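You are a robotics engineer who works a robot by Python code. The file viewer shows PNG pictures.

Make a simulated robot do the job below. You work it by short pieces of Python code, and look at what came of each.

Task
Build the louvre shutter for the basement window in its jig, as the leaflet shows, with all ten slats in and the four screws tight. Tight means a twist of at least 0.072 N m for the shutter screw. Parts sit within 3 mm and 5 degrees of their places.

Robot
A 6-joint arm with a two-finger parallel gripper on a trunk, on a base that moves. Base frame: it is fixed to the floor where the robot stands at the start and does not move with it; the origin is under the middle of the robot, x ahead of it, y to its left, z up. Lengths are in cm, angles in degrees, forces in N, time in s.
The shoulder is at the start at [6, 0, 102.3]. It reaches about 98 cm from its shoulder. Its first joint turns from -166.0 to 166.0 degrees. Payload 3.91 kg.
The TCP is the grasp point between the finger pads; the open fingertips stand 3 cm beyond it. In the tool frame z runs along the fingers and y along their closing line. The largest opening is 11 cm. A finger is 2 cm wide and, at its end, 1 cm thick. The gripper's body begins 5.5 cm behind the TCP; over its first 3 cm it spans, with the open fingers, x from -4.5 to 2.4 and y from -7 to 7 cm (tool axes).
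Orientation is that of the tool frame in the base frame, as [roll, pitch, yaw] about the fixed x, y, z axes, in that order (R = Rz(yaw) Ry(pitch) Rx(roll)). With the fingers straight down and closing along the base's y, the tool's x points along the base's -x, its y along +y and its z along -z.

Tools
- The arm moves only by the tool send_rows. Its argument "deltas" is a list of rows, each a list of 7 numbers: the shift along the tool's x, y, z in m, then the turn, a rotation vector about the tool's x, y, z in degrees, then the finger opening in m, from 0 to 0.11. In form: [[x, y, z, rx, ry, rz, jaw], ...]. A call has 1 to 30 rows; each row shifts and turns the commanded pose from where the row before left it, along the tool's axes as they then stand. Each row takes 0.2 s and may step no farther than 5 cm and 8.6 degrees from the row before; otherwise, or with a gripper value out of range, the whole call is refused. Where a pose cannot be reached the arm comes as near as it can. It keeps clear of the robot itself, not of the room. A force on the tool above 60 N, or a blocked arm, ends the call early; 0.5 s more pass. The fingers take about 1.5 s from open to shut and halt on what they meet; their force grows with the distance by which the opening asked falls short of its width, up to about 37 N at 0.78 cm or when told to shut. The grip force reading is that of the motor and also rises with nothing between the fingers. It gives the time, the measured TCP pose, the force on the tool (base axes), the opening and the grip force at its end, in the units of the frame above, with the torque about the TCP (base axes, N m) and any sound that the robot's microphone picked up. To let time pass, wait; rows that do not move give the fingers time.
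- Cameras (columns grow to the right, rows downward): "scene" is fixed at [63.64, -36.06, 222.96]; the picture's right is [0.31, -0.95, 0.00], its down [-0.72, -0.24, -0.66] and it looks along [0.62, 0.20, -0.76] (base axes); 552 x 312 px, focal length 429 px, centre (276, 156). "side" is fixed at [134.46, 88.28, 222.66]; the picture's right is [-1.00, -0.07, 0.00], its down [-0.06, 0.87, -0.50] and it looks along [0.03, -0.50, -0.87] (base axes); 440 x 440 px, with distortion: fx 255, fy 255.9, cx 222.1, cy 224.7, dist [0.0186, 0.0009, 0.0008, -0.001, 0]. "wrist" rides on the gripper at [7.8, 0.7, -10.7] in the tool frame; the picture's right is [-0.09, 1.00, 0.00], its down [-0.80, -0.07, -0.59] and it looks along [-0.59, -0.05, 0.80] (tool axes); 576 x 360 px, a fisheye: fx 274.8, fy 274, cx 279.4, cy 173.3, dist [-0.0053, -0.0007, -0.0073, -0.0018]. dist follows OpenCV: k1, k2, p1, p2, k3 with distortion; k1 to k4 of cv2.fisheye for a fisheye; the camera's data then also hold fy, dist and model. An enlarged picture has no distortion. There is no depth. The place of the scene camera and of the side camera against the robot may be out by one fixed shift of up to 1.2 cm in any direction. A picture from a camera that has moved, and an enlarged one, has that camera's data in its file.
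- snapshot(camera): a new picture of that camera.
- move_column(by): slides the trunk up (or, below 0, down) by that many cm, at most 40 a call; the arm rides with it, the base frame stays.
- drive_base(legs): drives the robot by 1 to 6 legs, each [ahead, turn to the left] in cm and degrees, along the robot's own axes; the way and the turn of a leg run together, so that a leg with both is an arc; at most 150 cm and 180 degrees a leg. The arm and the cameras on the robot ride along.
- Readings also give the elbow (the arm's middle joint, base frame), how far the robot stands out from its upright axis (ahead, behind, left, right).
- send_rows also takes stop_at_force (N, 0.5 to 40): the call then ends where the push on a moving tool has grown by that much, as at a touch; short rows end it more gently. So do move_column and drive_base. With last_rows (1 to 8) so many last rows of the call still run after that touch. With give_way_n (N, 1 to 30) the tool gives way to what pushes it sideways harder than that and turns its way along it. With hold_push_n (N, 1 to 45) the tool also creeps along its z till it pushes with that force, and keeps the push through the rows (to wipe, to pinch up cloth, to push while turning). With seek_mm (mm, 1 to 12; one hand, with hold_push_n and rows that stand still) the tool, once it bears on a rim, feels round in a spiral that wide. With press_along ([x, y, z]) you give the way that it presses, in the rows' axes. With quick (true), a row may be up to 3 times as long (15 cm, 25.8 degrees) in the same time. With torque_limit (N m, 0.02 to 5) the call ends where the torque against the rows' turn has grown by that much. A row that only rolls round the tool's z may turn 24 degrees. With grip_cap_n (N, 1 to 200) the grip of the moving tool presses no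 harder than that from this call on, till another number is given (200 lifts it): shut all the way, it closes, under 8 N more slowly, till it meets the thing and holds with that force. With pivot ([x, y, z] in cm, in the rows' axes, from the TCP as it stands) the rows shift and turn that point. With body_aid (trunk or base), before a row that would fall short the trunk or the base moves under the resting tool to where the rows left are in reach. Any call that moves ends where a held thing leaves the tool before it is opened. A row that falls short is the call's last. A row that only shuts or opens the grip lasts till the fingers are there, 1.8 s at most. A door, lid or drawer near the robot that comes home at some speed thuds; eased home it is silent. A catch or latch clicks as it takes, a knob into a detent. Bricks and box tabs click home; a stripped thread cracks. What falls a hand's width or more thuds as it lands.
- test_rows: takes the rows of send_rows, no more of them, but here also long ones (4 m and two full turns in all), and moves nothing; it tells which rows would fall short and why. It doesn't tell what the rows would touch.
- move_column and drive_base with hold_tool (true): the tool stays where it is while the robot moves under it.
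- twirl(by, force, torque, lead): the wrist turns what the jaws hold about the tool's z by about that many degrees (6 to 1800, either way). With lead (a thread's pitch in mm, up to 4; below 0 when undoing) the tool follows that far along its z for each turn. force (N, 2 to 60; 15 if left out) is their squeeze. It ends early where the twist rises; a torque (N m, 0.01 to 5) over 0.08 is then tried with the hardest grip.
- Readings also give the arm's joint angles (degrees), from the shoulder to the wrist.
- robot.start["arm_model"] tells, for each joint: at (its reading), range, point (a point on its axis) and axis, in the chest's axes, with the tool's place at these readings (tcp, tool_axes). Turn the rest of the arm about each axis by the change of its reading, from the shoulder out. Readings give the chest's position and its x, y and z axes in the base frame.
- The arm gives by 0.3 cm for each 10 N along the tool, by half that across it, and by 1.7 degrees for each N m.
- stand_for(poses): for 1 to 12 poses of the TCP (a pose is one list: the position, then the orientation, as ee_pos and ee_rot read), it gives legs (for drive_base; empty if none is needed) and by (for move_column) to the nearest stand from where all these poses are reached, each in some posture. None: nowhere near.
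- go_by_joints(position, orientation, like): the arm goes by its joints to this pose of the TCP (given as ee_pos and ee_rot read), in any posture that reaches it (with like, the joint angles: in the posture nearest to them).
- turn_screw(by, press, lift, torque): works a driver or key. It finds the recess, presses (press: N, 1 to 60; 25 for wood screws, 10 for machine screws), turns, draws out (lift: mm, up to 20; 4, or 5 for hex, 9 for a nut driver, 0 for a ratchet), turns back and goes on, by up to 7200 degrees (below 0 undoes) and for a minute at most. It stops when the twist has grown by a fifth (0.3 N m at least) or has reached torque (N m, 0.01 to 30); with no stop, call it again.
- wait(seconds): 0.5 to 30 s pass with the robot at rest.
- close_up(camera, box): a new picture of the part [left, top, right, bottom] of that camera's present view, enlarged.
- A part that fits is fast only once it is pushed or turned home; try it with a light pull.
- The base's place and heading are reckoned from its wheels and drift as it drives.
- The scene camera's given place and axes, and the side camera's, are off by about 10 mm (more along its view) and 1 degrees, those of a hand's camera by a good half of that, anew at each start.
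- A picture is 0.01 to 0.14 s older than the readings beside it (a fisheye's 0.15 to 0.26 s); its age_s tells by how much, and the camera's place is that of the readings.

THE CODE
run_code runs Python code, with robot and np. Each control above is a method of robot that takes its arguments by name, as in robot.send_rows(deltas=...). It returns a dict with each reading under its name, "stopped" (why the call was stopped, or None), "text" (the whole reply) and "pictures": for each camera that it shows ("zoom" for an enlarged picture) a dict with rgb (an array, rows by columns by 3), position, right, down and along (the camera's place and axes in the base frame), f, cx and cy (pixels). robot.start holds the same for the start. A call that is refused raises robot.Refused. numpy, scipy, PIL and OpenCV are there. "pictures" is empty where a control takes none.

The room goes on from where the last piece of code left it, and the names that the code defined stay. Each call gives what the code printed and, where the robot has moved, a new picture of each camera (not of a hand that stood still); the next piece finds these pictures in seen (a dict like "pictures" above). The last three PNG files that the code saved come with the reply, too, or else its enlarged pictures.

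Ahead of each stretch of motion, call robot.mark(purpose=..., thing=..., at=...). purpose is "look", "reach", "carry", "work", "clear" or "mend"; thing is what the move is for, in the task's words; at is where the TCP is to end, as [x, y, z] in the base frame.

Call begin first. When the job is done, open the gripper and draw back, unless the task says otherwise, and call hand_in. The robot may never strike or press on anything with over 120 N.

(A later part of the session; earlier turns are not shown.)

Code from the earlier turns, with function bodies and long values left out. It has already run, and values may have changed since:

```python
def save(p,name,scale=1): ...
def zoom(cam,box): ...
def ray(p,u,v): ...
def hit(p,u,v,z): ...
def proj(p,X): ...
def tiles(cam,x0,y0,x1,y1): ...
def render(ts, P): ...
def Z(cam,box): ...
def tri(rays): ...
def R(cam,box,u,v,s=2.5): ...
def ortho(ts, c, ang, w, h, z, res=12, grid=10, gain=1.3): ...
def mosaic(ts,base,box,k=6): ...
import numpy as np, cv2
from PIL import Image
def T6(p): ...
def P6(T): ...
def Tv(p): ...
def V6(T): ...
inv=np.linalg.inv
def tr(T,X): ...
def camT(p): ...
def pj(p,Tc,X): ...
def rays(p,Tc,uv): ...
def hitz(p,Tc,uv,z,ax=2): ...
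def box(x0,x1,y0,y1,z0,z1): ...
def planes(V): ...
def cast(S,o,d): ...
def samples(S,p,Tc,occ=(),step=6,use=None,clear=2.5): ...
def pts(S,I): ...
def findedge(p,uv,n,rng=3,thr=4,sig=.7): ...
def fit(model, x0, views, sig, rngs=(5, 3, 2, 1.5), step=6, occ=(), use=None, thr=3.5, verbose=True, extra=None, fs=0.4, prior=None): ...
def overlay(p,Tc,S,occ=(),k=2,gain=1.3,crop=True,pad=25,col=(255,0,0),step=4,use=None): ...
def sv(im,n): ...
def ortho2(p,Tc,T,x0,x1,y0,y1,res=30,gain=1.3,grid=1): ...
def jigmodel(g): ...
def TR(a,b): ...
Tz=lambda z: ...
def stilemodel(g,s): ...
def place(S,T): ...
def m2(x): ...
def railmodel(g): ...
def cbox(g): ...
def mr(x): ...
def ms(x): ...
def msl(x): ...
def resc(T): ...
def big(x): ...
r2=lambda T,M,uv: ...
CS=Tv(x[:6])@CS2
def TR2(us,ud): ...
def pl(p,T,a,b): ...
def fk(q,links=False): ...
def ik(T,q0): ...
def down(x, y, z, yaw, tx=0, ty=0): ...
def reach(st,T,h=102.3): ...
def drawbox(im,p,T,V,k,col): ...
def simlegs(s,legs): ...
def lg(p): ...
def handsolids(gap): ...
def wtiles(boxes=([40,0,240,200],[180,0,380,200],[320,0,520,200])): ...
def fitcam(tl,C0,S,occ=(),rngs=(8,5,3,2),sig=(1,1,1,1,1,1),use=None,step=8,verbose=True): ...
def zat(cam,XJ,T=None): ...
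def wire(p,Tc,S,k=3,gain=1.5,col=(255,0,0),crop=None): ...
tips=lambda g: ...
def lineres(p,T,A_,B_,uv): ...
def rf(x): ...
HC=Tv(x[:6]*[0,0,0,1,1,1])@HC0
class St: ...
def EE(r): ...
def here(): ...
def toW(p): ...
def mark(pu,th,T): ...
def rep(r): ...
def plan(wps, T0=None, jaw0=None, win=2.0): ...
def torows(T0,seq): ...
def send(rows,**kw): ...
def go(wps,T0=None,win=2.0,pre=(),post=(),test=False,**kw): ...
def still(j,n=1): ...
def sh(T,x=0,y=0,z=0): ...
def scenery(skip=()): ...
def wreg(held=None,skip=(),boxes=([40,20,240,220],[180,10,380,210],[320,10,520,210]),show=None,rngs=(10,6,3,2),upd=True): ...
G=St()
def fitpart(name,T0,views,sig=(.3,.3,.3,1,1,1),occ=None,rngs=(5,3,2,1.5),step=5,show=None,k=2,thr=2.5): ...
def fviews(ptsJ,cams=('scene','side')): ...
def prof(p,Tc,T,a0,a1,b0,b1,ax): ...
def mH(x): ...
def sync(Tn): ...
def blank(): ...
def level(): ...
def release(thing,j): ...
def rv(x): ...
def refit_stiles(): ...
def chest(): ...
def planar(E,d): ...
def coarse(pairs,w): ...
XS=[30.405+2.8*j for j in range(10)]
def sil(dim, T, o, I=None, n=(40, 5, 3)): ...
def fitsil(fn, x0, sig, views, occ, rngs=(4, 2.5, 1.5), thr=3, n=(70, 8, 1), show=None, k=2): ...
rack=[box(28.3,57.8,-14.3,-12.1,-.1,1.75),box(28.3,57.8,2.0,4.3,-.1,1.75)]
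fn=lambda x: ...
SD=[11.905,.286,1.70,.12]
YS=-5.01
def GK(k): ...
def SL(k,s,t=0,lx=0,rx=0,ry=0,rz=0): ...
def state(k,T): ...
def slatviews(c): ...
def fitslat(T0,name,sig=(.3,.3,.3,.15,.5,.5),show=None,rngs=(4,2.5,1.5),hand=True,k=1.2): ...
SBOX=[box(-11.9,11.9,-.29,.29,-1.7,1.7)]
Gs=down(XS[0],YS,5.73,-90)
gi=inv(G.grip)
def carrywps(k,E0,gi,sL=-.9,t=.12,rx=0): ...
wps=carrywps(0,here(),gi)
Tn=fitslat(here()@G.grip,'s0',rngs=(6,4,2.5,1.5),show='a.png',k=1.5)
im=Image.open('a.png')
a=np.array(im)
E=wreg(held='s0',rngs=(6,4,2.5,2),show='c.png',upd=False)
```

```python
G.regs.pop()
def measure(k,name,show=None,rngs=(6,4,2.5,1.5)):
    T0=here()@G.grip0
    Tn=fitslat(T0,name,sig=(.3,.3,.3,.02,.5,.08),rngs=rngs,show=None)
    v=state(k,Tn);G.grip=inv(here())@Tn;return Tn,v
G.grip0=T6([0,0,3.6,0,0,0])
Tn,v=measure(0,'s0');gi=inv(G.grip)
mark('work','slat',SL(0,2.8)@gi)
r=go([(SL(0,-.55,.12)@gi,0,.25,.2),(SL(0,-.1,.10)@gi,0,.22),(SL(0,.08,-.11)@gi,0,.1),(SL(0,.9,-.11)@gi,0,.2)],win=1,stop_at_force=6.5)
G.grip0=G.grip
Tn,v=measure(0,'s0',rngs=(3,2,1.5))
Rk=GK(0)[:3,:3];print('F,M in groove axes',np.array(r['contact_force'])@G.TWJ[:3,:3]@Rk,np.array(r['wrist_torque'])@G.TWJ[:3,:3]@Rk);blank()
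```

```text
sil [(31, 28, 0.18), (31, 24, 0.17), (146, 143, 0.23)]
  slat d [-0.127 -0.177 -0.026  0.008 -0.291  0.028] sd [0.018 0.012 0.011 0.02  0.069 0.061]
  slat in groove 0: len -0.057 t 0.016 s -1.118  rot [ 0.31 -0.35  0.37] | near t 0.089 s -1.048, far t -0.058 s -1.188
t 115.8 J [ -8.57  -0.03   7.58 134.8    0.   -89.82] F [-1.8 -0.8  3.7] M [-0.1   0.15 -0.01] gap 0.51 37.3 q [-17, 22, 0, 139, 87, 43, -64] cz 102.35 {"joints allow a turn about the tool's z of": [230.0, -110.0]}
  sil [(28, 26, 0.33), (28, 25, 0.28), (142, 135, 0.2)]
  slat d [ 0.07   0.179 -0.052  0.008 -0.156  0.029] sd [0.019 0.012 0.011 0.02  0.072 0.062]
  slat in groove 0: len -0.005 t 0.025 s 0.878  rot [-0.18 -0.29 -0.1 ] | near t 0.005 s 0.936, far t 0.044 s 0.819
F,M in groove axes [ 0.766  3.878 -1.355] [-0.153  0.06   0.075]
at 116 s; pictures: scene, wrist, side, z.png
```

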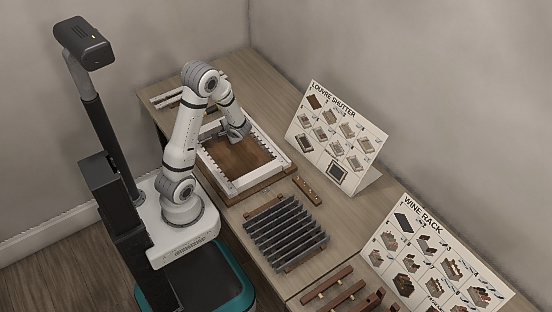

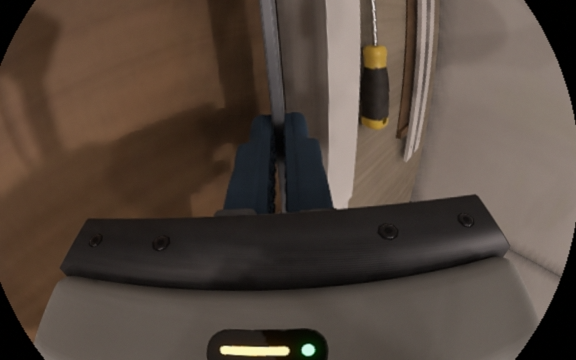

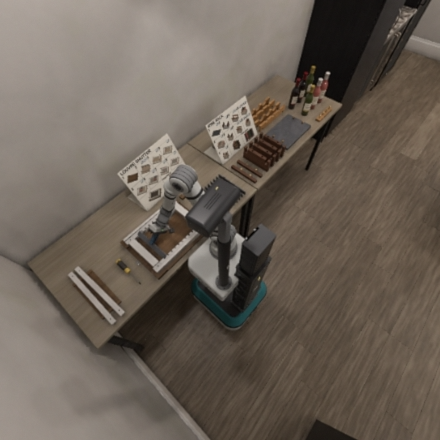

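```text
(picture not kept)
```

```python
E0=here()
r=go([(E0@Tv([0,.09,.6,0,0,0]),0,.4),(E0@Tv([0,.11,2.85,0,0,0]),0,.4)],win=1,stop_at_force=6.5)
G.grip0=G.grip
Tn,v=measure(0,'s0',rngs=(3,2,1.5))
def fg(k): 
    Rk=GK(k)[:3,:3];print('  F,M groove',(np.array(G.r['contact_force'])@G.TWJ[:3,:3]@Rk).round(1),(np.array(G.r['wrist_torque'])@G.TWJ[:3,:3]@Rk).round(2))
fg(0);blank()
```

```text
t 117.9 J [-10.55  -0.06   5.65 134.9   -0.1  -89.92] F [-0.7  0.8  1.9] M [-0.07  0.03 -0.05] gap 0.51 37.1 q [-20, 26, 0, 138, 93, 42, -67] cz 102.35 {"joints allow a turn about the tool's z of": [240.0, -100.0]}
  sil [(18, 18, 0.12), (18, 17, 0.13), (125, 93, 0.25)]
  slat d [-0.374 -0.063  0.055  0.004  0.012  0.006] sd [0.08  0.014 0.014 0.02  0.087 0.078]
  slat in groove 0: len -0.349 t -0.018 s 3.690  rot [-0.08 -0.28  0.05] | near t -0.008 s 3.746, far t -0.028 s 3.634
  F,M groove [-0.8  1.8 -0.8] [-0.03  0.01  0.08]
at 118 s; pictures: scene, wrist, side, z.png
```

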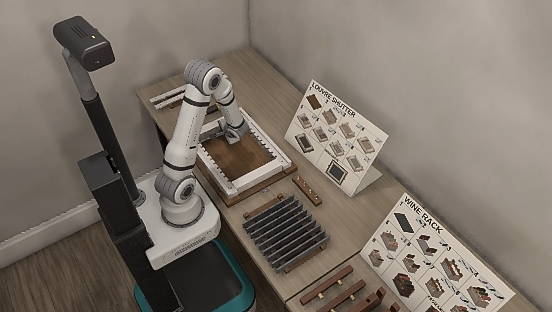

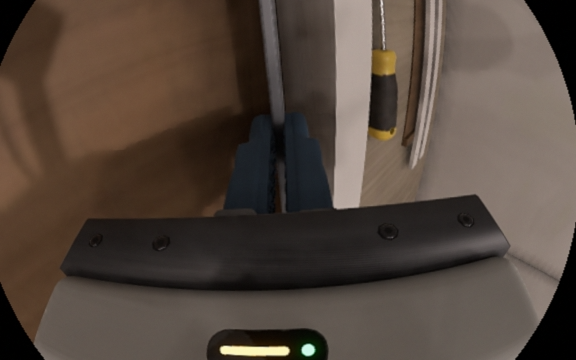

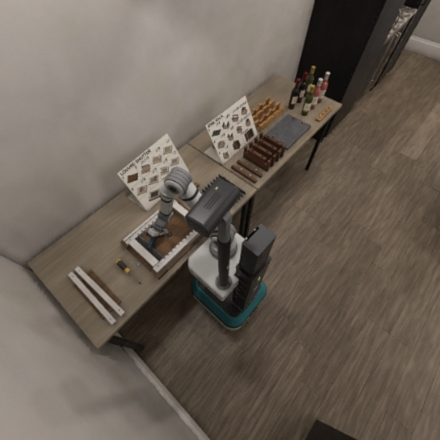

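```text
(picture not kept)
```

```python
def rowT(row): return Tv(np.r_[np.array(row[:3])*100,row[3:6]])
def send(rows,**kw):
    for i in range(0,len(rows),30):
        rs=rows[i:i+30];r=robot.send_rows(deltas=rs,**kw);G.jaw=rs[-1][6]*100
        if r['stopped'] or G.cmd is None: G.cmd=EE(r)
        else:
            for row in rs: G.cmd=G.cmd@rowT(row)
        for k_ in list(r):
            if k_.startswith('joints allow') or k_.startswith('stopped in'): r.pop(k_)
        rep(r);G.err=V6(inv(G.cmd)@EE(r));print('   reading-cmd (tool)',G.err.round(2))
        if r['stopped']: break
    return r
def cmdJ(): return inv(G.TWJ)@G.cmd
def blend(a): G.cmd=G.cmd@Tv(G.err*a)
G.cmd=None
def checkrack(j):
    T0=G.parts['s%d'%j][1];c=T0[:3,3];occ=scenery(('s%d'%j,))+rack
    x,s=fitsil(lambda x:[(SD,T0@Tv(x))],np.zeros(6),[.2,.2,0,0,0,.3],fviews([c],('scene',)),occ,rngs=(3,2,1.5));print('  rack slat',j,x.round(3));return x
def nextpick(k,j,g=1.1,bias=(0,0,0)):
    Gs=sh(down(XS[j],YS,3.83-g+3,-90),*bias);E0=cmdJ()
    mark('reach','slat',Gs)
    up=E0@Tv([0,0,-3.5,0,0,0]);up2=sh(E0@Tv([0,0,-5,0,0,0]),x=2,z=2)
    r=go([(up,1.6,1.8),(up2,1.8,2.6),(sh(Gs,x=-2,z=6),1.8,3.3,7),(sh(Gs,z=3.5),1.8,2),(Gs,1.8,1.1)],T0=E0,win=1.6)
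    return Gs
checkrack(1)
release('slat',1.5)
Gs=nextpick(0,1)
G.grip0=inv(here())@SL(0,3.7);T_=fitslat(SL(0,3.7),'s0',sig=(0,.1,.3,.02,.5,.08),hand=False,rngs=(3,2,1.5));state(0,T_);G.parts['s0']=(SBOX,T_)
wz=zoom('wrist',[220,70,340,190]);sv(wire(wz,here()@HC,place(SBOX,G.parts['s1'][1])+place(tips(1.8),here()),1.2,2),'a.png')
```

```text
sil [(141, 115, 0.12)]
  rack slat 1 [ 0.011 -0.036  0.     0.     0.     0.003]
t 118.4 J [-10.57  -0.07   5.6  134.9   -0.1  -89.72] F [-0.4  0.2  0.4] M [ 0.02 -0.01 -0.05] gap 1.46 0.0 q [-20, 26, 0, 138, 92, 42, -67] cz 102.35 {'mean force': [0.25, 0.5, 0.61]}
   reading-cmd (tool) [ 0. -0.  0. -0. -0.  0.]
t 123.3 J [  33.14   -4.82    5.57 -180.     -0.2   -90.12] F [ 0.1 -0.1  0.4] M [-0.02 -0.   -0.03] gap 1.78 0.1 q [32, 15, 0, 140, 0, 25, -32] cz 102.35 {}
   reading-cmd (tool) [-0.19  0.06  0.16 -0.    0.2   0.12]
  sil [(137, 64, 0.08), (137, 66, 0.08), (137, 95, 0.15)]
  slat d [ 0.    -0.034  0.114  0.005 -0.054  0.09 ] sd [0.    0.005 0.009 0.02  0.078 0.051]
  slat in groove 0: len -0.002 t -0.034 s 3.814  rot [ 0.01 -0.05  0.09] | near t -0.016 s 3.825, far t -0.052 s 3.804
at 123 s; pictures: scene, wrist, side, a.png
```

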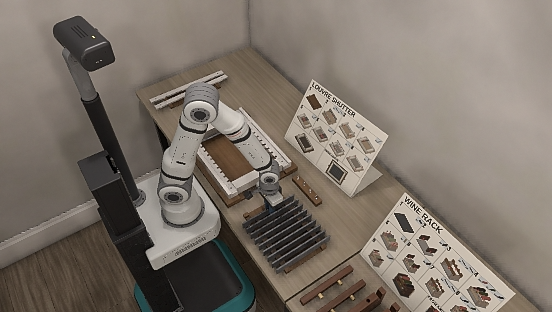

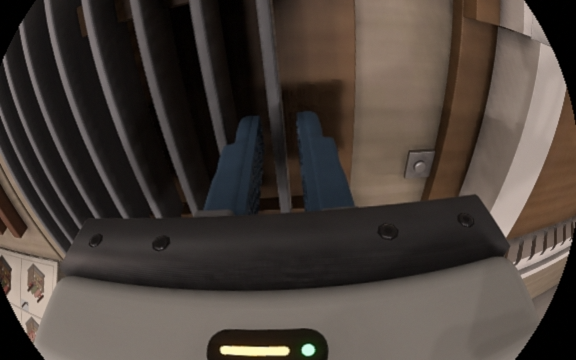

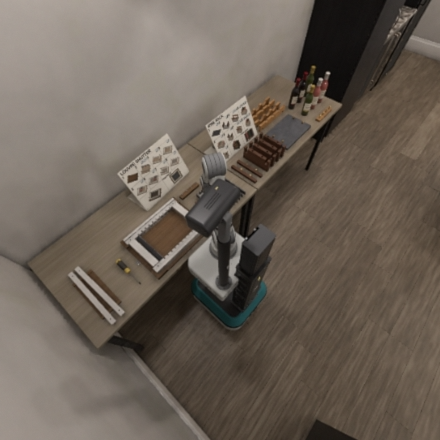

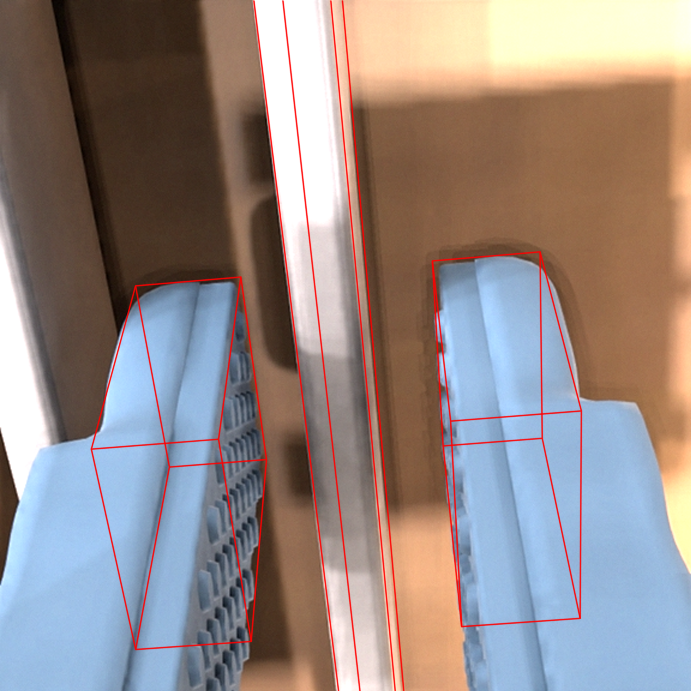

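```python
def gripslat(j):
    r=send(still(0));assert .4<r['finger_gap']<.65
    v=V6(inv(here())@G.parts['s%d'%j][1]);v[1]=0;v[3]=0;v[5]=0;G.grip=Tv(v);G.grip0=G.grip.copy();print('  grip',v.round(2))
    blend(.5)
def toentry(k,j):
    gi=inv(G.grip);mark('carry','slat',SL(k,3.4)@gi);E0=cmdJ()
    go(carrywps(k,E0,sh(gi,0) ,sL=-1.1,t=.2),T0=E0)
    return measure(k,'s%d'%j)
def insert(k,j,send_=3.5):
    gi=inv(G.grip);mark('work','slat',SL(k,send_)@gi)
    r=go([(SL(k,-.55,.14)@gi,0,.25,.2),(SL(k,-.1,.11)@gi,0,.22),(SL(k,.08,-.10)@gi,0,.1),(SL(k,.75,-.10)@gi,0,.22),(SL(k,1.5,-.02)@gi,0,.38),(SL(k,send_,0)@gi,0,.45)],win=1,stop_at_force=7)
    fg(k);G.grip0=G.grip
    T0=here()@G.grip;Tn=fitslat(T0,'s%d'%j,sig=(.02,.2,.3,.02,.5,.08),rngs=(4,2.5,1.5));v=state(k,Tn)
    return r,v
gripslat(1);Tn,v=toentry(1,1)
assert abs(v[0])<.5 and abs(v[1]-.1)<.3 and abs(v[2]+1.1)<.35 and np.abs(v[3:]).max()<1.2
r,v=insert(1,1);blank()
```

```text
t 123.8 J [  33.14   -4.8     5.55 -180.     -0.2   -90.12] F [-0.5  0.2 -0.1] M [-0.02  0.01 -0.01] gap 0.47 36.6 q [32, 15, 0, 140, 0, 25, -32] cz 102.35 {'mean force': [-0.05, 0.13, 0.11]}
   reading-cmd (tool) [-0.21  0.06  0.18 -0.    0.2   0.12]
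  grip [ 0.19  0.    3.41  0.   -0.2   0.  ]
t 128.5 J [ -4.73   0.17   9.13 135.2    0.   -89.72] F [ 0.3 -0.4 -0.1] M [ 0.01 -0.    0.01] gap 0.47 36.9 q [-10, 19, 0, 140, 78, 45, -60] cz 102.35 {}
   reading-cmd (tool) [ 0.05  0.16  0.03  0.2   0.03 -0.23]
  sil [(33, 27, 0.2), (33, 30, 0.18), (146, 138, 0.23)]
  slat d [-0.09  -0.148 -0.128  0.008  0.007  0.003] sd [0.017 0.012 0.011 0.02  0.069 0.061]
  slat in groove 1: len -0.036 t 0.199 s -1.195  rot [ 0.21  0.03 -0.22] | near t 0.154 s -1.201, far t 0.244 s -1.188
t 132.4 J [ -7.87   0.16   5.6  134.6   -0.2  -89.72] F [0.2 0.8 0.5] M [-0.01 -0.03 -0.02] gap 0.47 37.4 q [-15, 26, 0, 139, 89, 44, -68] cz 102.35 {}
   reading-cmd (tool) [ 0.03  0.08  0.05 -0.19  0.2  -0.31]
  F,M groove [-0.8  0.2 -0.5] [ 0.03 -0.    0.02]
  sil [(20, 20, 0.05), (20, 20, 0.05), (60, 58, 0.04)]
  slat d [ 0.001  0.062  0.091  0.    -0.055  0.016] sd [0.02  0.014 0.013 0.02  0.085 0.077]
  slat in groove 1: len -0.009 t 0.032 s 3.608  rot [-0.39  0.12 -0.06] | near t 0.019 s 3.584, far t 0.045 s 3.632
at 132 s; pictures: scene, wrist, side, z.png
```

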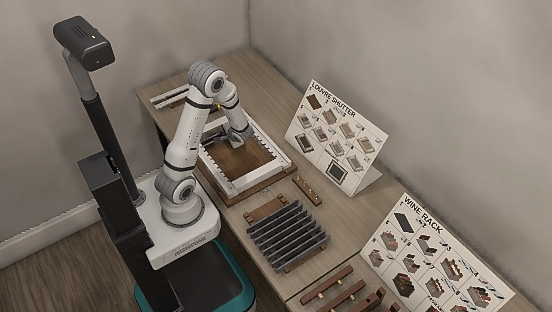

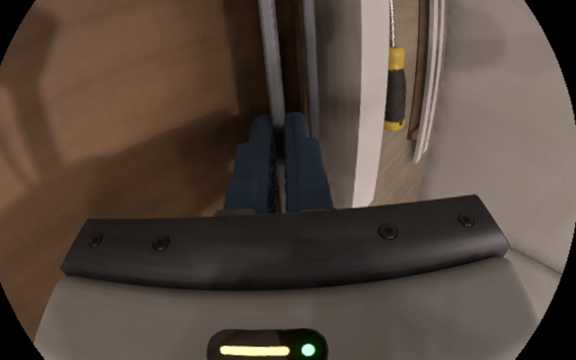

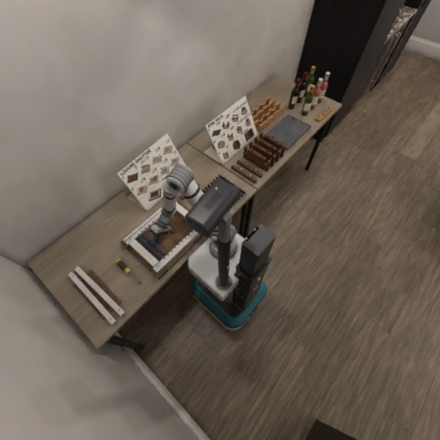

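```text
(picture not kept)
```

```python
def placed(k,j):
    T_=fitslat(SL(k,3.8,-.03),'s%d'%j,sig=(0,.1,.3,.02,.5,.08),hand=False,rngs=(4,2.5,1.5));v=state(k,T_);G.parts['s%d'%j]=(SBOX,T_);return v
def cycle(k,send_=3.5,g=1.1):
    G.parts['s%d'%(k-1)]=(SBOX,SL(k-1,3.8,-.03))
    x=checkrack(k);assert np.abs(x[:2]).max()<.15
    release('slat',1.5);nextpick(k-1,k,g)
    v=placed(k-1,k-1);assert v[2]>3.6
    assert abs(here()[0,3]-XS[k])<.25
    gripslat(k);Tn,v=toentry(k,k)
    assert abs(v[0])<.5 and abs(v[1]-.1)<.3 and abs(v[2]+1.1)<.35 and np.abs(v[3:]).max()<1.2
    blend(.3)
    r,v=insert(k,k,send_)
    assert not r['stopped'] and v[2]>send_-.3 and abs(v[4])<.8
blank()
cycle(2);cycle(3)
```

```text
sil [(141, 80, 0.11)]
  rack slat 2 [ 0.016 -0.043  0.     0.     0.     0.021]
t 133.2 J [ -7.85   0.16   5.59 134.6   -0.2  -89.72] F [-0.2 -0.4  0. ] M [0.   0.01 0.03] gap 1.48 0.1 q [-15, 26, 0, 139, 89, 44, -68] cz 102.35 {'mean force': [-0.17, 0.04, 0.11]}
   reading-cmd (tool) [ 0.03  0.07  0.05 -0.19  0.2  -0.31]
t 138.0 J [ 35.99  -5.08   5.67 179.8   -0.2  -89.72] F [ 0.7 -0.5 -0.1] M [-0.03  0.02  0.01] gap 1.76 0.0 q [36, 16, 0, 137, 0, 26, -37] cz 102.35 {}
   reading-cmd (tool) [ 0.07  0.02  0.06 -0.2   0.2  -0.28]
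  sil [(137, 65, 0.06), (137, 64, 0.07), (71, 67, 0.04)]
  slat d [ 0.     0.003  0.018 -0.003 -0.036  0.076] sd [0.    0.006 0.009 0.02  0.08  0.05 ]
  slat in groove 1: len -0.001 t -0.026 s 3.818  rot [-0.   -0.04  0.08] | near t -0.011 s 3.826, far t -0.042 s 3.811
t 138.8 J [  35.94   -5.04    5.83 -179.8     0.3   -89.62] F [ 0.8  0.2 -0.4] M [-0.02 -0.    0.  ] gap 0.5 36.9 q [36, 16, 0, 138, 0, 26, -37] cz 102.35 {'mean force': [-0.32, -0.3, -0.09]}
   reading-cmd (tool) [ 0.03  0.07 -0.1   0.2  -0.3  -0.38]
  grip [-0.01  0.    3.69  0.    0.3   0.  ]
t 143.4 J [ -1.57   0.17   9.36 134.8    0.1  -90.12] F [-0.7  0.8  0. ] M [-0.01 -0.01  0.02] gap 0.5 37.2 q [-5, 19, 0, 141, 74, 47, -62] cz 102.35 {}
   reading-cmd (tool) [-0.18  0.07 -0.11 -0.2   0.17 -0.01]
  sil [(33, 30, 0.2), (33, 29, 0.23), (146, 143, 0.22)]
  slat d [ 0.084 -0.17  -0.111  0.007  0.013 -0.035] sd [0.017 0.012 0.01  0.02  0.065 0.06 ]
  slat in groove 2: len -0.084 t 0.117 s -1.317  rot [-0.19  0.19 -0.05] | near t 0.107 s -1.355, far t 0.127 s -1.280
t 147.6 J [ -5.04   0.04   5.87 135.     0.3  -90.42] F [-1.4  0.4  0.6] M [-0.01  0.02 -0.02] gap 0.5 36.2 q [-11, 25, 0, 141, 86, 44, -70] cz 102.35 {}
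   reading-cmd (tool) [-0.09  0.14  0.03 -0.13 -0.05  0.01]
  F,M groove [-0.4  1.4  0.5] [-0.02 -0.01  0.02]
  sil [(19, 19, 0.04), (19, 19, 0.03), (59, 57, 0.03)]
  slat d [ 0.    -0.094  0.018  0.    -0.03   0.002] sd [0.02  0.014 0.013 0.02  0.085 0.078]
  slat in groove 2: len 0.011 t -0.011 s 3.620  rot [ 0.01 -0.2   0.02] | near t -0.006 s 3.660, far t -0.016 s 3.581
  sil [(141, 80, 0.13)]
  rack slat 3 [ 0.017 -0.043  0.     0.     0.     0.003]
t 148.4 J [ -5.     0.01   5.88 135.     0.3  -90.42] F [-0.3  0.5 -0.7] M [-0.03 -0.02  0.  ] gap 1.51 0.0 q [-11, 25, 0, 141, 86, 44, -70] cz 102.35 {'mean force': [0.04, 0.36, 0.19]}
   reading-cmd (tool) [-0.06  0.12 -0.01 -0.13 -0.05  0.01]
t 153.2 J [ 39.    -5.13   5.77 180.     0.   -90.22] F [ 0.3  0.1 -0.2] M [ 0.01 -0.    0.03] gap 1.85 0.1 q [40, 18, 0, 135, 0, 27, -40] cz 102.35 {}
   reading-cmd (tool) [ 0.12 -0.19 -0.04  0.    0.    0.22]
  sil [(137, 64, 0.07), (137, 64, 0.07), (70, 67, 0.04)]
  slat d [ 0.     0.005  0.016 -0.003 -0.04   0.067] sd [0.    0.006 0.009 0.02  0.08  0.052]
  slat in groove 2: len -0.001 t -0.025 s 3.816  rot [-0.   -0.04  0.07] | near t -0.012 s 3.824, far t -0.039 s 3.808
t 154.0 J [ 38.98  -5.13   5.76 180.     0.   -90.22] F [-0.1  0.1 -0.4] M [ 0.   -0.02  0.01] gap 0.49 36.7 q [40, 18, 0, 135, 0, 27, -40] cz 102.35 {'mean force': [-0.12, 0.08, -0.15]}
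   reading-cmd (tool) [ 0.12 -0.18 -0.03  0.    0.    0.22]
  grip [-0.12  0.    3.62  0.   -0.    0.  ]
t 158.5 J [  0.98  -0.18   9.24 135.1   -0.2  -90.12] F [ 0.  -0.6 -0.3] M [-0.01  0.02  0.02] gap 0.49 36.6 q [0, 18, 0, 141, 70, 48, -62] cz 102.35 {}
   reading-cmd (tool) [0.08 0.17 0.09 0.1  0.09 0.2 ]
  sil [(32, 31, 0.17), (32, 31, 0.18), (146, 139, 0.19)]
  slat d [-0.046 -0.167 -0.245  0.007 -0.089 -0.025] sd [0.015 0.012 0.01  0.02  0.065 0.059]
  slat in groove 3: len 0.041 t 0.188 s -1.256  rot [ 0.11 -0.    0.17] | near t 0.223 s -1.256, far t 0.153 s -1.257
t 162.7 J [ -2.14  -0.12   5.8  134.6    0.1  -90.22] F [-1.2 -0.4  3.8] M [-0.05  0.05 -0.05] gap 0.49 36.6 q [-6, 25, 0, 141, 82, 46, -71] cz 102.35 {}
   reading-cmd (tool) [ 0.04  0.08 -0.06 -0.32 -0.23  0.17]
  F,M groove [ 0.4  3.5 -1.8] [-0.05 -0.    0.07]
  sil [(18, 18, 0.06), (18, 18, 0.05), (60, 58, 0.05)]
  slat d [-0.002  0.008  0.15   0.001  0.108 -0.002] sd [0.02  0.014 0.013 0.02  0.083 0.077]
  slat in groove 3: len -0.046 t 0.010 s 3.527  rot [-0.39 -0.18  0.03] | near t 0.016 s 3.563, far t 0.004 s 3.491
at 163 s; pictures: scene, wrist, side, z.png
```

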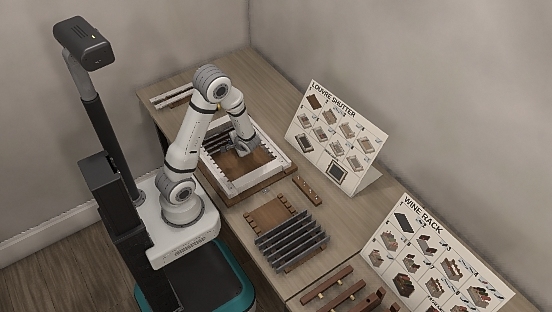

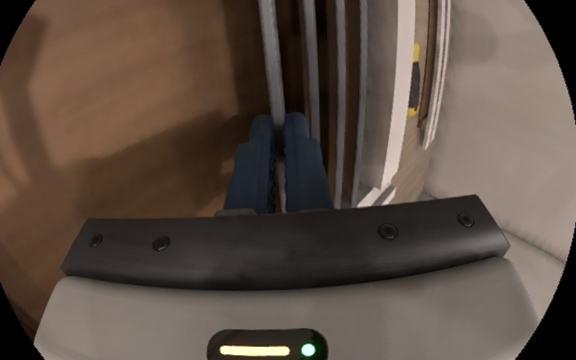

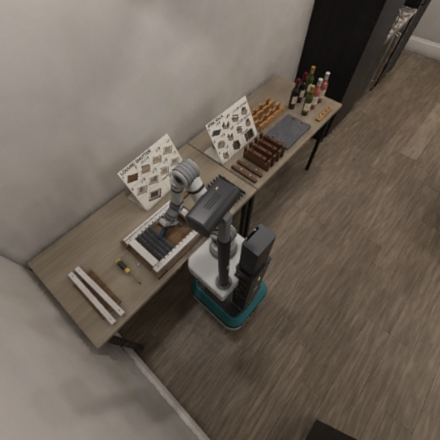

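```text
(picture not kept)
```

```python
blank()
cycle(4,3.4);cycle(5,3.3)
```

```text
sil [(141, 80, 0.12)]
  rack slat 4 [ 0.017 -0.045  0.     0.     0.    -0.006]
t 163.8 J [ -2.16  -0.11   5.76 134.6    0.1  -90.12] F [0.8 0.2 0.2] M [-0.03  0.01  0.03] gap 1.51 0.0 q [-6, 25, 0, 141, 82, 46, -71] cz 102.35 {'mean force': [-0.23, 0.3, -0.03]}
   reading-cmd (tool) [ 0.04  0.07 -0.01 -0.32 -0.16  0.1 ]
t 168.5 J [ 41.66  -4.94   5.66 179.8   -0.2  -89.92] F [ 0.4  0.  -0.1] M [ 0.01 -0.01  0.01] gap 1.82 0.0 q [43, 20, 0, 131, 0, 29, -44] cz 102.35 {}
   reading-cmd (tool) [-0.07 -0.06  0.07 -0.2   0.2  -0.08]
  sil [(137, 63, 0.06), (137, 64, 0.06), (70, 67, 0.05)]
  slat d [ 0.     0.004  0.01  -0.002 -0.036  0.082] sd [0.    0.006 0.009 0.02  0.078 0.052]
  slat in groove 3: len -0.001 t -0.026 s 3.810  rot [-0.   -0.04  0.08] | near t -0.010 s 3.817, far t -0.043 s 3.803
t 169.3 J [ 41.65  -4.95   5.66 179.8   -0.2  -89.92] F [-0.9  0.2 -0.4] M [-0.02  0.02  0.01] gap 0.49 37.1 q [43, 20, 0, 131, 0, 29, -44] cz 102.35 {'mean force': [0.24, 0.17, -0.01]}
   reading-cmd (tool) [-0.06 -0.04  0.07 -0.2   0.2  -0.08]
  grip [ 0.04  0.    3.52  0.   -0.2   0.  ]
t 173.9 J [  3.96   0.06   8.86 135.2   -0.3  -90.12] F [-1.1  0.7 -1.1] M [0.02 0.01 0.02] gap 0.49 36.8 q [4, 19, 0, 141, 66, 50, -63] cz 102.35 {}
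   reading-cmd (tool) [ 0.01 -0.23  0.13  0.2  -0.04  0.27]
  sil [(32, 27, 0.21), (32, 28, 0.22), (147, 138, 0.21)]
  slat d [-0.184  0.035 -0.139  0.007  0.053 -0.029] sd [0.018 0.012 0.01  0.02  0.065 0.063]
  slat in groove 4: len -0.173 t -0.018 s -1.112  rot [0.21 0.01 0.24] | near t 0.030 s -1.114, far t -0.066 s -1.110
t 177.8 J [  0.67  -0.13   5.83 135.1    0.3  -89.82] F [ 0.9  1.  -1.3] M [-0.07 -0.06 -0.06] gap 0.49 37.4 q [-1, 24, 0, 142, 76, 47, -71] cz 102.35 {}
   reading-cmd (tool) [ 0.02  0.01  0.05  0.25 -0.23 -0.21]
  F,M groove [-1.  -1.5  0.3] [0.06 0.01 0.09]
  sil [(18, 18, 0.02), (18, 18, 0.04), (61, 59, 0.04)]
  slat d [-0.004 -0.119  0.042  0.    -0.146 -0.012] sd [0.019 0.014 0.012 0.02  0.081 0.076]
  slat in groove 4: len -0.013 t 0.058 s 3.398  rot [ 0.11 -0.35 -0.41] | near t -0.024 s 3.468, far t 0.140 s 3.328
  sil [(141, 81, 0.12)]
  rack slat 5 [ 0.02  -0.05   0.     0.     0.    -0.019]
t 178.4 J [  0.7   -0.13   5.93 135.1    0.3  -89.82] F [-0.6 -0.2  0.4] M [-0.01  0.02 -0.03] gap 1.45 0.0 q [-1, 24, 0, 142, 76, 47, -70] cz 102.35 {'mean force': [-0.22, -0.02, -0.5]}
   reading-cmd (tool) [ 0.02  0.06 -0.05  0.25 -0.23 -0.21]
t 183.2 J [  44.38   -5.02    5.73 -179.9     0.2   -90.12] F [-0.3 -0.3 -0.8] M [ 0.02 -0.01 -0.01] gap 1.79 0.0 q [46, 22, 0, 128, 0, 30, -47] cz 102.35 {}
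   reading-cmd (tool) [ 0.01  0.03  0.    0.1  -0.2   0.12]
  sil [(137, 63, 0.06), (137, 62, 0.06), (70, 67, 0.04)]
  slat d [ 0.     0.003  0.016 -0.001 -0.052  0.076] sd [0.    0.006 0.009 0.02  0.079 0.053]
  slat in groove 4: len -0.002 t -0.027 s 3.816  rot [-0.   -0.05  0.08] | near t -0.012 s 3.827, far t -0.043 s 3.806
t 184.0 J [  44.37   -5.02    5.73 -179.9     0.2   -90.12] F [-0.   0.6  0.2] M [ 0.01 -0.01  0.02] gap 0.49 37.1 q [46, 22, 0, 128, 0, 30, -47] cz 102.35 {'mean force': [0.02, 0.24, 0.22]}
   reading-cmd (tool) [ 0.01  0.04  0.    0.1  -0.2   0.12]
  grip [0.   0.   3.59 0.   0.2  0.  ]
t 188.5 J [  6.69   0.01   9.24 135.1    0.3  -90.12] F [-0.1 -0.4 -0.3] M [ 0.01 -0.02 -0.01] gap 0.49 36.6 q [9, 19, 0, 140, 62, 52, -64] cz 102.35 {}
   reading-cmd (tool) [-0.01  0.08 -0.03  0.1  -0.07 -0.16]
  sil [(32, 29, 0.17), (32, 30, 0.16), (148, 142, 0.2)]
  slat d [-0.07  -0.122 -0.071  0.006  0.084 -0.028] sd [0.016 0.012 0.01  0.02  0.063 0.061]
  slat in groove 5: len -0.080 t 0.150 s -1.197  rot [ 0.11  0.02 -0.18] | near t 0.113 s -1.200, far t 0.186 s -1.194
t 191.5 J [  5.56  -0.03   7.73 134.4    0.2  -90.12] F [-2.1  0.   0.6] M [ 0.03  0.06 -0.03] gap 0.49 36.3 q [8, 21, 0, 141, 66, 51, -67] cz 102.35 {'stopped': "stopped in row 12: the force on the tool changed by as much as was asked; the commanded pose now lies on the row's line, as far along as the tool got"}
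   reading-cmd (tool) [ 0.  0.  0.  0.  0. -0.]
  F,M groove [-0.   1.9  1. ] [-0.06 -0.04 -0.  ]
  sil [(30, 21, 0.4), (30, 22, 0.42), (145, 136, 0.22)]
  slat d [ 0.04   0.078 -0.166  0.006 -0.129  0.067] sd [0.014 0.012 0.01  0.02  0.068 0.064]
  slat in groove 5: len 0.002 t 0.023 s 0.507  rot [-0.59 -0.04 -0.05] | near t 0.013 s 0.516, far t 0.032 s 0.499
Traceback (most recent call last):
  File "code71", line 2, in <module>
    cycle(4,3.4);cycle(5,3.3)
                 ~~~~~^^^^^^^
  File "code70", line 13, in cycle
    assert not r['stopped'] and v[2]>send_-.3 and abs(v[4])<.8
           ^^^^^^^^^^^^^^^^^^^^^^^^^^^^^^^^^^^^^^^^^^^^^^^^^^^
AssertionError
at 191 s; pictures: scene, wrist, side, z.png
```

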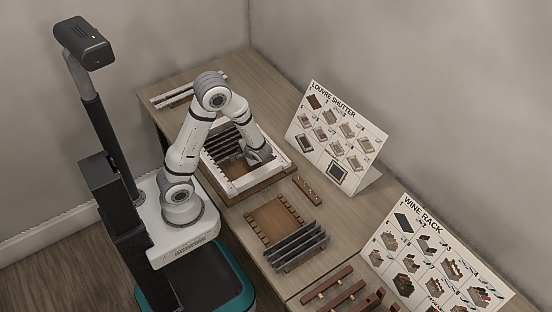

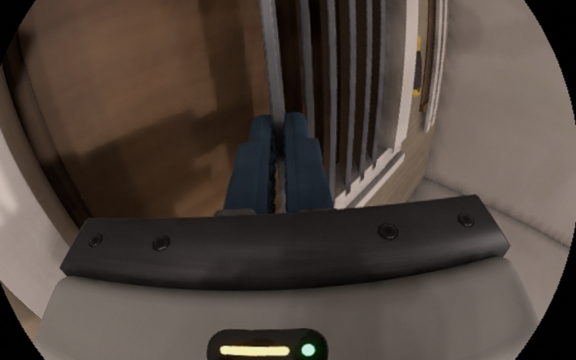

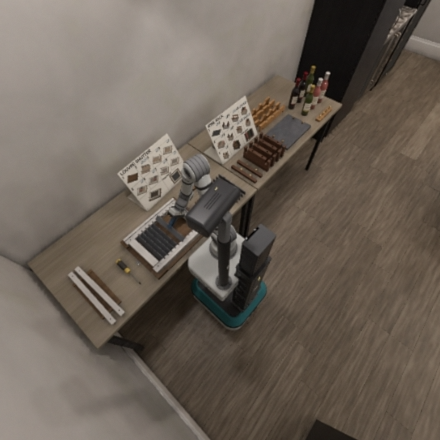

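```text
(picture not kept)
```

```python
def resume(k,j,s0,s1,dt=.04):
    E0=here()
    r=go([(E0@Tv([0,0,.35,0,0,0]),0,.2),(E0@Tv([0,dt,1.0,0,0,0]),0,.35),(E0@Tv([0,dt+.02,s1-s0,0,0,0]),0,.45)],win=1,stop_at_force=7);fg(k)
    Tn=fitslat(here()@G.grip,'s%d'%j,sig=(.02,.2,.3,.02,.5,.08));return r,state(k,Tn)
G.grip=inv(here())@SL(5,.507,.023,0,-.59,-.04,-.05)
r,v=resume(5,5,.507,3.3);blank()
```

```text
t 192.9 J [  5.46  -0.05   7.62 134.4    0.3  -90.22] F [-2.9 -0.3  3. ] M [ 0.01  0.16 -0.03] gap 0.49 37.1 q [8, 22, 0, 141, 67, 50, -68] cz 102.35 {'stopped': "stopped in row 4: the force on the tool changed by as much as was asked; the commanded pose now lies on the row's line, as far along as the tool got"}
   reading-cmd (tool) [ 0.  0.  0.  0. -0. -0.]
  F,M groove [ 0.3  4.1 -0.1] [-0.16 -0.03  0.02]
  sil [(28, 24, 0.17), (28, 22, 0.17), (144, 136, 0.2)]
  slat d [ 0.022 -0.001  0.196  0.006 -0.004  0.03 ] sd [0.014 0.012 0.01  0.02  0.068 0.063]
  slat in groove 5: len 0.028 t 0.014 s 0.849  rot [-0.58 -0.18 -0.02] | near t 0.010 s 0.886, far t 0.018 s 0.812
at 193 s; pictures: scene, wrist, side, z.png
```

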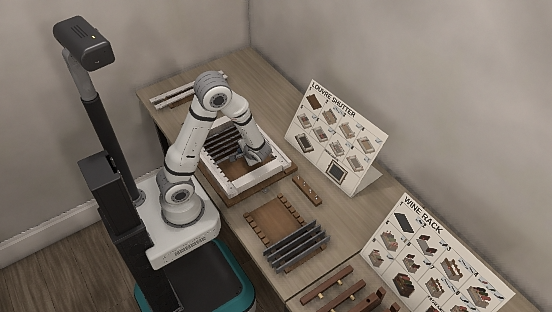

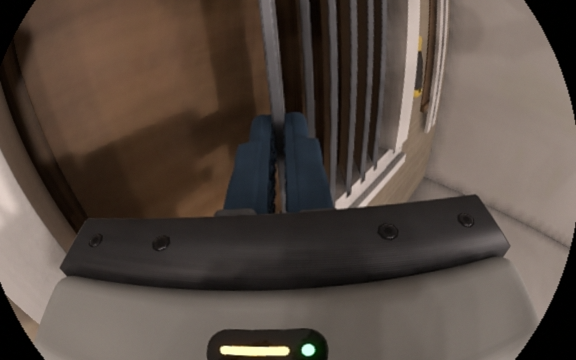

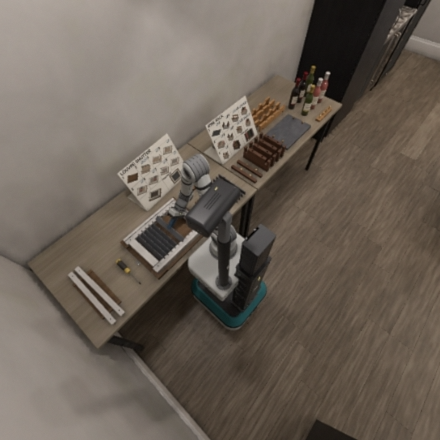

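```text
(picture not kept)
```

```python
G.grip=inv(here())@SL(5,.849,.014,0,-.58,-.18,-.02)
E0=here()
r=go([(E0@Tv([0,.11,.1,0,0,0]),0,.1),(E0@Tv([0,.13,.8,0,0,0]),0,.3),(E0@Tv([0,.12,2.45,0,0,0]),0,.45)],win=1,stop_at_force=8);fg(5)
Tn=fitslat(here()@G.grip,'s5',sig=(.02,.2,.3,.02,.5,.08));v=state(5,Tn);blank()
```

```text
t 195.0 J [  3.63  -0.09   5.92 134.6    0.2  -90.32] F [-1.5  0.7  2.4] M [-0.05  0.09  0.06] gap 0.49 37.1 q [4, 24, 0, 141, 72, 48, -71] cz 102.35 {}
   reading-cmd (tool) [ 0.06 -0.05  0.05  0.2  -0.    0.14]
  F,M groove [-0.7  2.7 -0.7] [-0.09  0.08 -0.01]
  sil [(19, 19, 0.05), (19, 19, 0.06), (61, 59, 0.03)]
  slat d [-0.001 -0.102 -0.049  0.001  0.189 -0.007] sd [0.02  0.014 0.012 0.02  0.08  0.078]
  slat in groove 5: len 0.051 t -0.009 s 3.303  rot [-0.38  0.01  0.11] | near t 0.014 s 3.301, far t -0.032 s 3.304
at 195 s; pictures: scene, wrist, side, z.png
```

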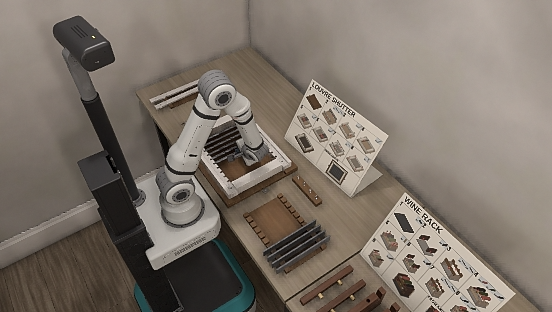

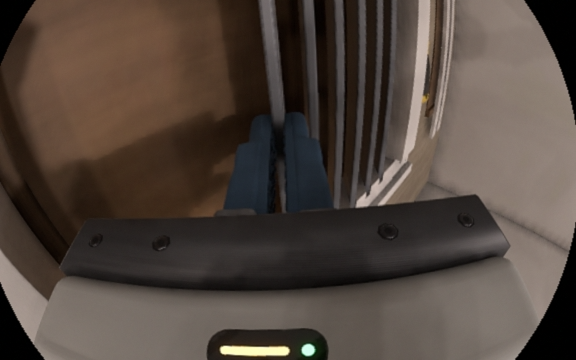

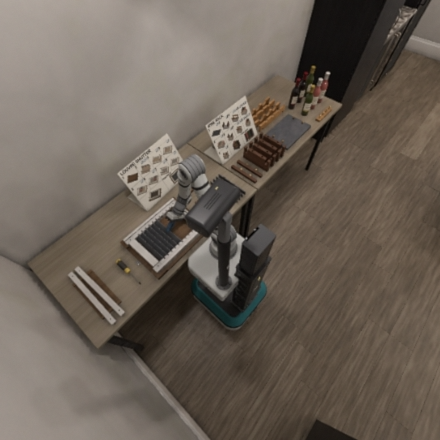

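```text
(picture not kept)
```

```python
def insert(k,j,send_=3.5):
    gi=inv(G.grip);mark('work','slat',SL(k,send_)@gi);tp=-.075+float(np.clip(.35*G.err[1],-.06,.06))
    r=go([(SL(k,-.55,.14)@gi,0,.25,.2),(SL(k,-.1,.11)@gi,0,.22),(SL(k,.08,tp)@gi,0,.1),(SL(k,.7,tp)@gi,0,.22),(SL(k,1.4,tp+.07)@gi,0,.35),(SL(k,send_,tp+.09)@gi,0,.45)],win=1,stop_at_force=10)
    fg(k);G.grip0=G.grip
    T0=here()@G.grip;Tn=fitslat(T0,'s%d'%j,sig=(.02,.2,.3,.02,.5,.08),rngs=(4,2.5,1.5));v=state(k,Tn)
    return r,v
blank()
cycle(6,2.4);cycle(7,2.4)
```

```text
sil [(141, 83, 0.15)]
  rack slat 6 [ 0.02  -0.05   0.     0.     0.    -0.033]
t 195.6 J [  3.61  -0.08   5.89 135.     0.   -90.22] F [ 0.5  0.6 -0.2] M [-0.01 -0.01  0.  ] gap 1.47 0.2 q [4, 24, 0, 141, 72, 48, -70] cz 102.35 {'mean force': [0.77, 0.11, 0.76]}
   reading-cmd (tool) [ 0.04 -0.06  0.08  0.6   0.21  0.21]
t 200.3 J [  47.1    -5.11    5.98 -179.6    -0.2   -90.22] F [ 0.4  0.1 -0.3] M [ 0.04 -0.04  0.  ] gap 1.79 0.1 q [48, 23, 0, 125, -1, 32, -48] cz 102.35 {}
   reading-cmd (tool) [ 0.1   0.11 -0.25  0.4   0.2   0.22]
  sil [(137, 63, 0.06), (137, 64, 0.06), (70, 67, 0.03)]
  slat d [ 0.     0.     0.011 -0.001 -0.024  0.074] sd [0.    0.006 0.009 0.02  0.077 0.052]
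  slat in groove 5: len -0.001 t -0.029 s 3.811  rot [-0.   -0.02  0.07] | near t -0.015 s 3.815, far t -0.044 s 3.806
t 201.1 J [  47.08   -5.1     5.97 -179.7    -0.2   -90.12] F [-0.  -1.  -0.2] M [0.   0.03 0.02] gap 0.51 36.8 q [48, 23, 0, 125, -1, 32, -48] cz 102.35 {'mean force': [0.0, 0.14, 0.18]}
   reading-cmd (tool) [ 0.09  0.13 -0.24  0.3   0.2   0.12]
  grip [-0.1   0.    3.83  0.   -0.2   0.  ]
t 205.6 J [  9.77  -0.13   9.24 135.2   -0.2  -89.72] F [-0.1 -0.3  0.3] M [0.06 0.   0.01] gap 0.51 37.1 q [14, 20, 0, 139, 57, 54, -64] cz 102.35 {}
   reading-cmd (tool) [ 0.05 -0.11  0.02  0.2   0.17 -0.09]
  sil [(34, 34, 0.19), (34, 33, 0.17), (149, 138, 0.2)]
  slat d [-0.081 -0.098 -0.123  0.007  0.163  0.025] sd [0.016 0.012 0.009 0.02  0.062 0.06 ]
  slat in groove 6: len -0.009 t -0.032 s -1.204  rot [ 0.21  0.33 -0.06] | near t -0.044 s -1.270, far t -0.020 s -1.138
t 209.3 J [  7.2   -0.04   6.73 135.1   -0.2  -90.12] F [-0.4 -0.6  1.4] M [0.07 0.06 0.05] gap 0.51 37.2 q [10, 23, 0, 140, 64, 50, -69] cz 102.35 {}
   reading-cmd (tool) [-0.09 -0.04 -0.    0.25  0.17  0.16]
  F,M groove [ 0.6  1.3 -0.7] [-0.06 -0.01 -0.08]
  sil [(23, 21, 0.03), (23, 21, 0.06), (135, 125, 0.27)]
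  slat d [-0.001 -0.067 -0.016  0.002 -0.043  0.015] sd [0.018 0.013 0.01  0.02  0.072 0.072]
  slat in groove 6: len -0.126 t -0.049 s 2.370  rot [0.11 0.01 0.24] | near t -0.001 s 2.369, far t -0.097 s 2.371
  sil [(141, 81, 0.12)]
  rack slat 7 [ 0.022 -0.053  0.     0.     0.    -0.038]
t 209.8 J [  7.18  -0.03   6.69 135.2   -0.2  -90.02] F [ 0.1 -1.3  0.2] M [ 0.   -0.02 -0.01] gap 1.49 0.0 q [10, 23, 0, 140, 64, 50, -69] cz 102.35 {'mean force': [0.46, 0.61, 0.56]}
   reading-cmd (tool) [-0.1  -0.05  0.04  0.35  0.24  0.09]
t 214.5 J [  50.2    -4.99    5.89 -180.      0.    -90.12] F [ 0.9  0.1 -0.1] M [-0.02 -0.01 -0.01] gap 1.79 0.0 q [51, 26, 0, 120, 0, 34, -51] cz 102.35 {}
   reading-cmd (tool) [-0.02 -0.19 -0.16 -0.    0.    0.12]
  sil [(137, 59, 0.05), (137, 59, 0.04), (69, 67, 0.03)]
  slat d [ 0.     0.006  0.006  0.003 -0.064  0.035] sd [0.    0.007 0.009 0.02  0.078 0.055]
  slat in groove 6: len -0.002 t -0.024 s 3.806  rot [ 0.   -0.06  0.04] | near t -0.017 s 3.818, far t -0.031 s 3.793
t 215.2 J [  49.91   -5.14    5.89 -180.     -0.1   -90.12] F [-0.6 -0.2  1.2] M [0.01 0.04 0.  ] gap 0.5 36.5 q [51, 25, 0, 120, 0, 34, -51] cz 102.35 {'mean force': [0.46, 0.64, 0.17]}
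   reading-cmd (tool) [ 0.13  0.09 -0.16 -0.    0.1   0.12]
  grip [-0.13  0.    3.75  0.   -0.1   0.  ]
t 219.5 J [ 12.51  -0.09   9.14 135.4   -0.1  -90.02] F [-0.9  0.1 -0.4] M [ 0.02 -0.02 -0.02] gap 0.5 36.4 q [19, 20, 0, 138, 54, 55, -64] cz 102.35 {}
   reading-cmd (tool) [-0.02 -0.14  0.06  0.4  -0.01  0.06]
  sil [(34, 32, 0.15), (34, 32, 0.15), (149, 130, 0.13)]
  slat d [ 0.001 -0.062 -0.073  0.005  0.186 -0.009] sd [0.015 0.012 0.009 0.02  0.063 0.06 ]
  slat in groove 7: len -0.019 t -0.039 s -1.119  rot [0.41 0.17 0.05] | near t -0.030 s -1.153, far t -0.049 s -1.084
t 223.2 J [ 10.16  -0.11   6.77 134.8    0.1  -90.12] F [-0.5 -0.1  1.8] M [-0.02  0.01  0.  ] gap 0.5 37.0 q [15, 24, 0, 139, 60, 52, -69] cz 102.35 {}
   reading-cmd (tool) [-0.03 -0.1  -0.15  0.09 -0.05  0.01]
  F,M groove [ 0.1  1.6 -0.9] [-0.01  0.01  0.01]
  sil [(24, 23, 0.07), (24, 23, 0.06), (135, 124, 0.25)]
  slat d [ 0.01   0.001  0.125  0.002 -0.102 -0.007] sd [0.016 0.013 0.01  0.02  0.069 0.071]
  slat in groove 7: len -0.010 t 0.001 s 2.339  rot [-0.19 -0.14 -0.03] | near t -0.006 s 2.368, far t 0.007 s 2.311
at 223 s; pictures: scene, wrist, side, z.png
```

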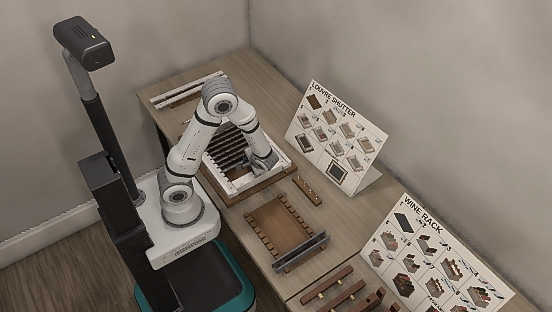

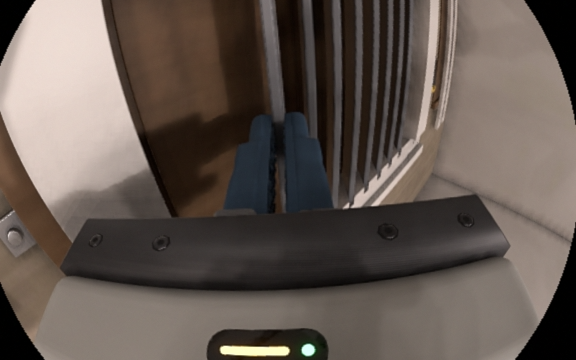

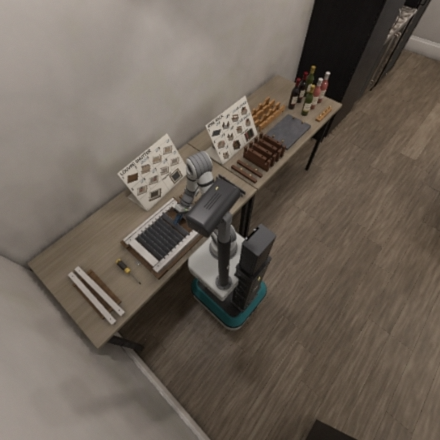

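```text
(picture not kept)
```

```python
blank()
cycle(8,2.3)
G.parts['s8']=(SBOX,SL(8,3.8,-.03))
x=checkrack(9);assert np.abs(x[:2]).max()<.15
release('slat',1.1);Gs=nextpick(8,9,g=.68)
v=placed(8,8)
print('fingertip overlap by reading',3.83+3-here()[2,3])
c=here()[:3,3]+[0,0,-3]
p_=zat('scene',c);uv=pj(p_,CS,c);cr=(uv[0]-45,uv[1]-45,uv[0]+45,uv[1]+35)
wz=zoom('wrist',[220,70,340,190])
i1=wire(p_,CS,place(tips(1.8),here())+place(SBOX,G.parts['s9'][1]),7,2,crop=cr);i2=wire(wz,here()@HC,place(SBOX,G.parts['s9'][1])+place(tips(1.8),here()),1,2)
h=min(i1.shape[0],i2.shape[0]);sv(np.hstack([i1[:h],i2[:h]]),'z.png')
```

```text
sil [(141, 81, 0.13)]
  rack slat 8 [ 0.02  -0.055  0.     0.     0.    -0.057]
t 224.0 J [ 10.16  -0.1    6.75 134.9    0.1  -90.02] F [-0.   0.4 -0.7] M [-0.01  0.02  0.03] gap 1.48 0.0 q [15, 24, 0, 140, 60, 52, -69] cz 102.35 {'mean force': [0.14, 0.3, 0.48]}
   reading-cmd (tool) [-0.04 -0.11 -0.13  0.19  0.02 -0.06]
t 228.7 J [  52.89   -4.99    5.65 -179.9    -0.1   -90.22] F [-0.3  0.8 -0.4] M [-0.05  0.02 -0.01] gap 1.78 0.0 q [53, 28, 0, 116, 0, 36, -53] cz 102.35 {}
   reading-cmd (tool) [-0.02 -0.08  0.08  0.1   0.1   0.22]
  sil [(137, 60, 0.08), (137, 60, 0.07), (69, 67, 0.04)]
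  slat d [ 0.     0.006 -0.004  0.001 -0.049  0.027] sd [0.    0.007 0.009 0.02  0.076 0.056]
  slat in groove 7: len -0.001 t -0.024 s 3.796  rot [ 0.   -0.05  0.03] | near t -0.018 s 3.805, far t -0.029 s 3.786
t 229.4 J [  52.85   -5.13    5.69 -180.     -0.1   -90.12] F [-1.9  0.  -0.2] M [0.02 0.04 0.02] gap 0.49 36.9 q [53, 28, 0, 116, 0, 36, -53] cz 102.35 {'mean force': [0.57, 0.73, -0.02]}
   reading-cmd (tool) [ 0.12 -0.04  0.04 -0.    0.1   0.12]
  grip [-0.12  0.    3.55  0.   -0.1   0.  ]
t 234.0 J [ 15.15   0.04   9.27 135.3   -0.4  -89.82] F [-0.  -0.5 -0.5] M [-0.01 -0.06  0.01] gap 0.49 36.6 q [23, 21, 0, 136, 50, 57, -64] cz 102.35 {}
   reading-cmd (tool) [-0.14  0.06 -0.13  0.3   0.34  0.13]
  sil [(36, 34, 0.17), (36, 34, 0.16), (149, 102, 0.16)]
  slat d [ 0.139 -0.154  0.038  0.006 -0.147 -0.017] sd [0.018 0.012 0.01  0.02  0.072 0.061]
  slat in groove 8: len 0.028 t 0.077 s -1.193  rot [0.31 0.19 0.11] | near t 0.099 s -1.231, far t 0.056 s -1.154
t 237.5 J [ 12.74  -0.05   6.7  134.8    0.   -89.92] F [-1.4  0.   0.9] M [-0.04 -0.   -0.05] gap 0.49 36.6 q [19, 25, 0, 138, 56, 53, -69] cz 102.35 {}
   reading-cmd (tool) [ 0.02 -0.01 -0.05  0.02  0.08 -0.01]
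  F,M groove [-0.   1.6  0.3] [ 0.   -0.01  0.06]
  sil [(25, 23, 0.09), (25, 24, 0.06), (135, 117, 0.26)]
  slat d [-0.002  0.003 -0.075  0.004  0.087 -0.005] sd [0.017 0.013 0.01  0.02  0.072 0.073]
  slat in groove 8: len 0.083 t 0.020 s 2.263  rot [-0.19 -0.07 -0.11] | near t -0.001 s 2.278, far t 0.042 s 2.248
  sil [(141, 97, 0.34)]
  rack slat 9 [ 0.012 -0.046  0.     0.     0.    -0.066]
t 238.3 J [ 12.73  -0.04   6.68 134.8    0.   -90.12] F [-0.7 -0.2 -0.1] M [0.   0.01 0.02] gap 1.08 0.0 q [19, 25, 0, 138, 56, 53, -69] cz 102.35 {'mean force': [0.15, -0.08, -0.19]}
   reading-cmd (tool) [ 0.01 -0.02 -0.04  0.02 -0.07  0.13]
t 243.0 J [  55.66   -5.02    6.17 -179.9     0.1   -89.92] F [ 0.1 -0.3 -0.1] M [-0.01 -0.01  0.  ] gap 1.77 0.0 q [55, 30, 0, 112, 0, 38, -56] cz 102.35 {}
   reading-cmd (tool) [ 0.01 -0.06 -0.02  0.1  -0.1  -0.08]
  sil [(137, 55, 0.07), (137, 55, 0.06), (69, 67, 0.04)]
  slat d [ 0.     0.005 -0.004  0.004 -0.035  0.049] sd [0.    0.007 0.009 0.02  0.075 0.058]
  slat in groove 8: len -0.001 t -0.025 s 3.796  rot [ 0.   -0.03  0.05] | near t -0.015 s 3.803, far t -0.035 s 3.789
fingertip overlap by reading 0.6641937799414013
at 243 s; pictures: scene, wrist, side, z.png
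```

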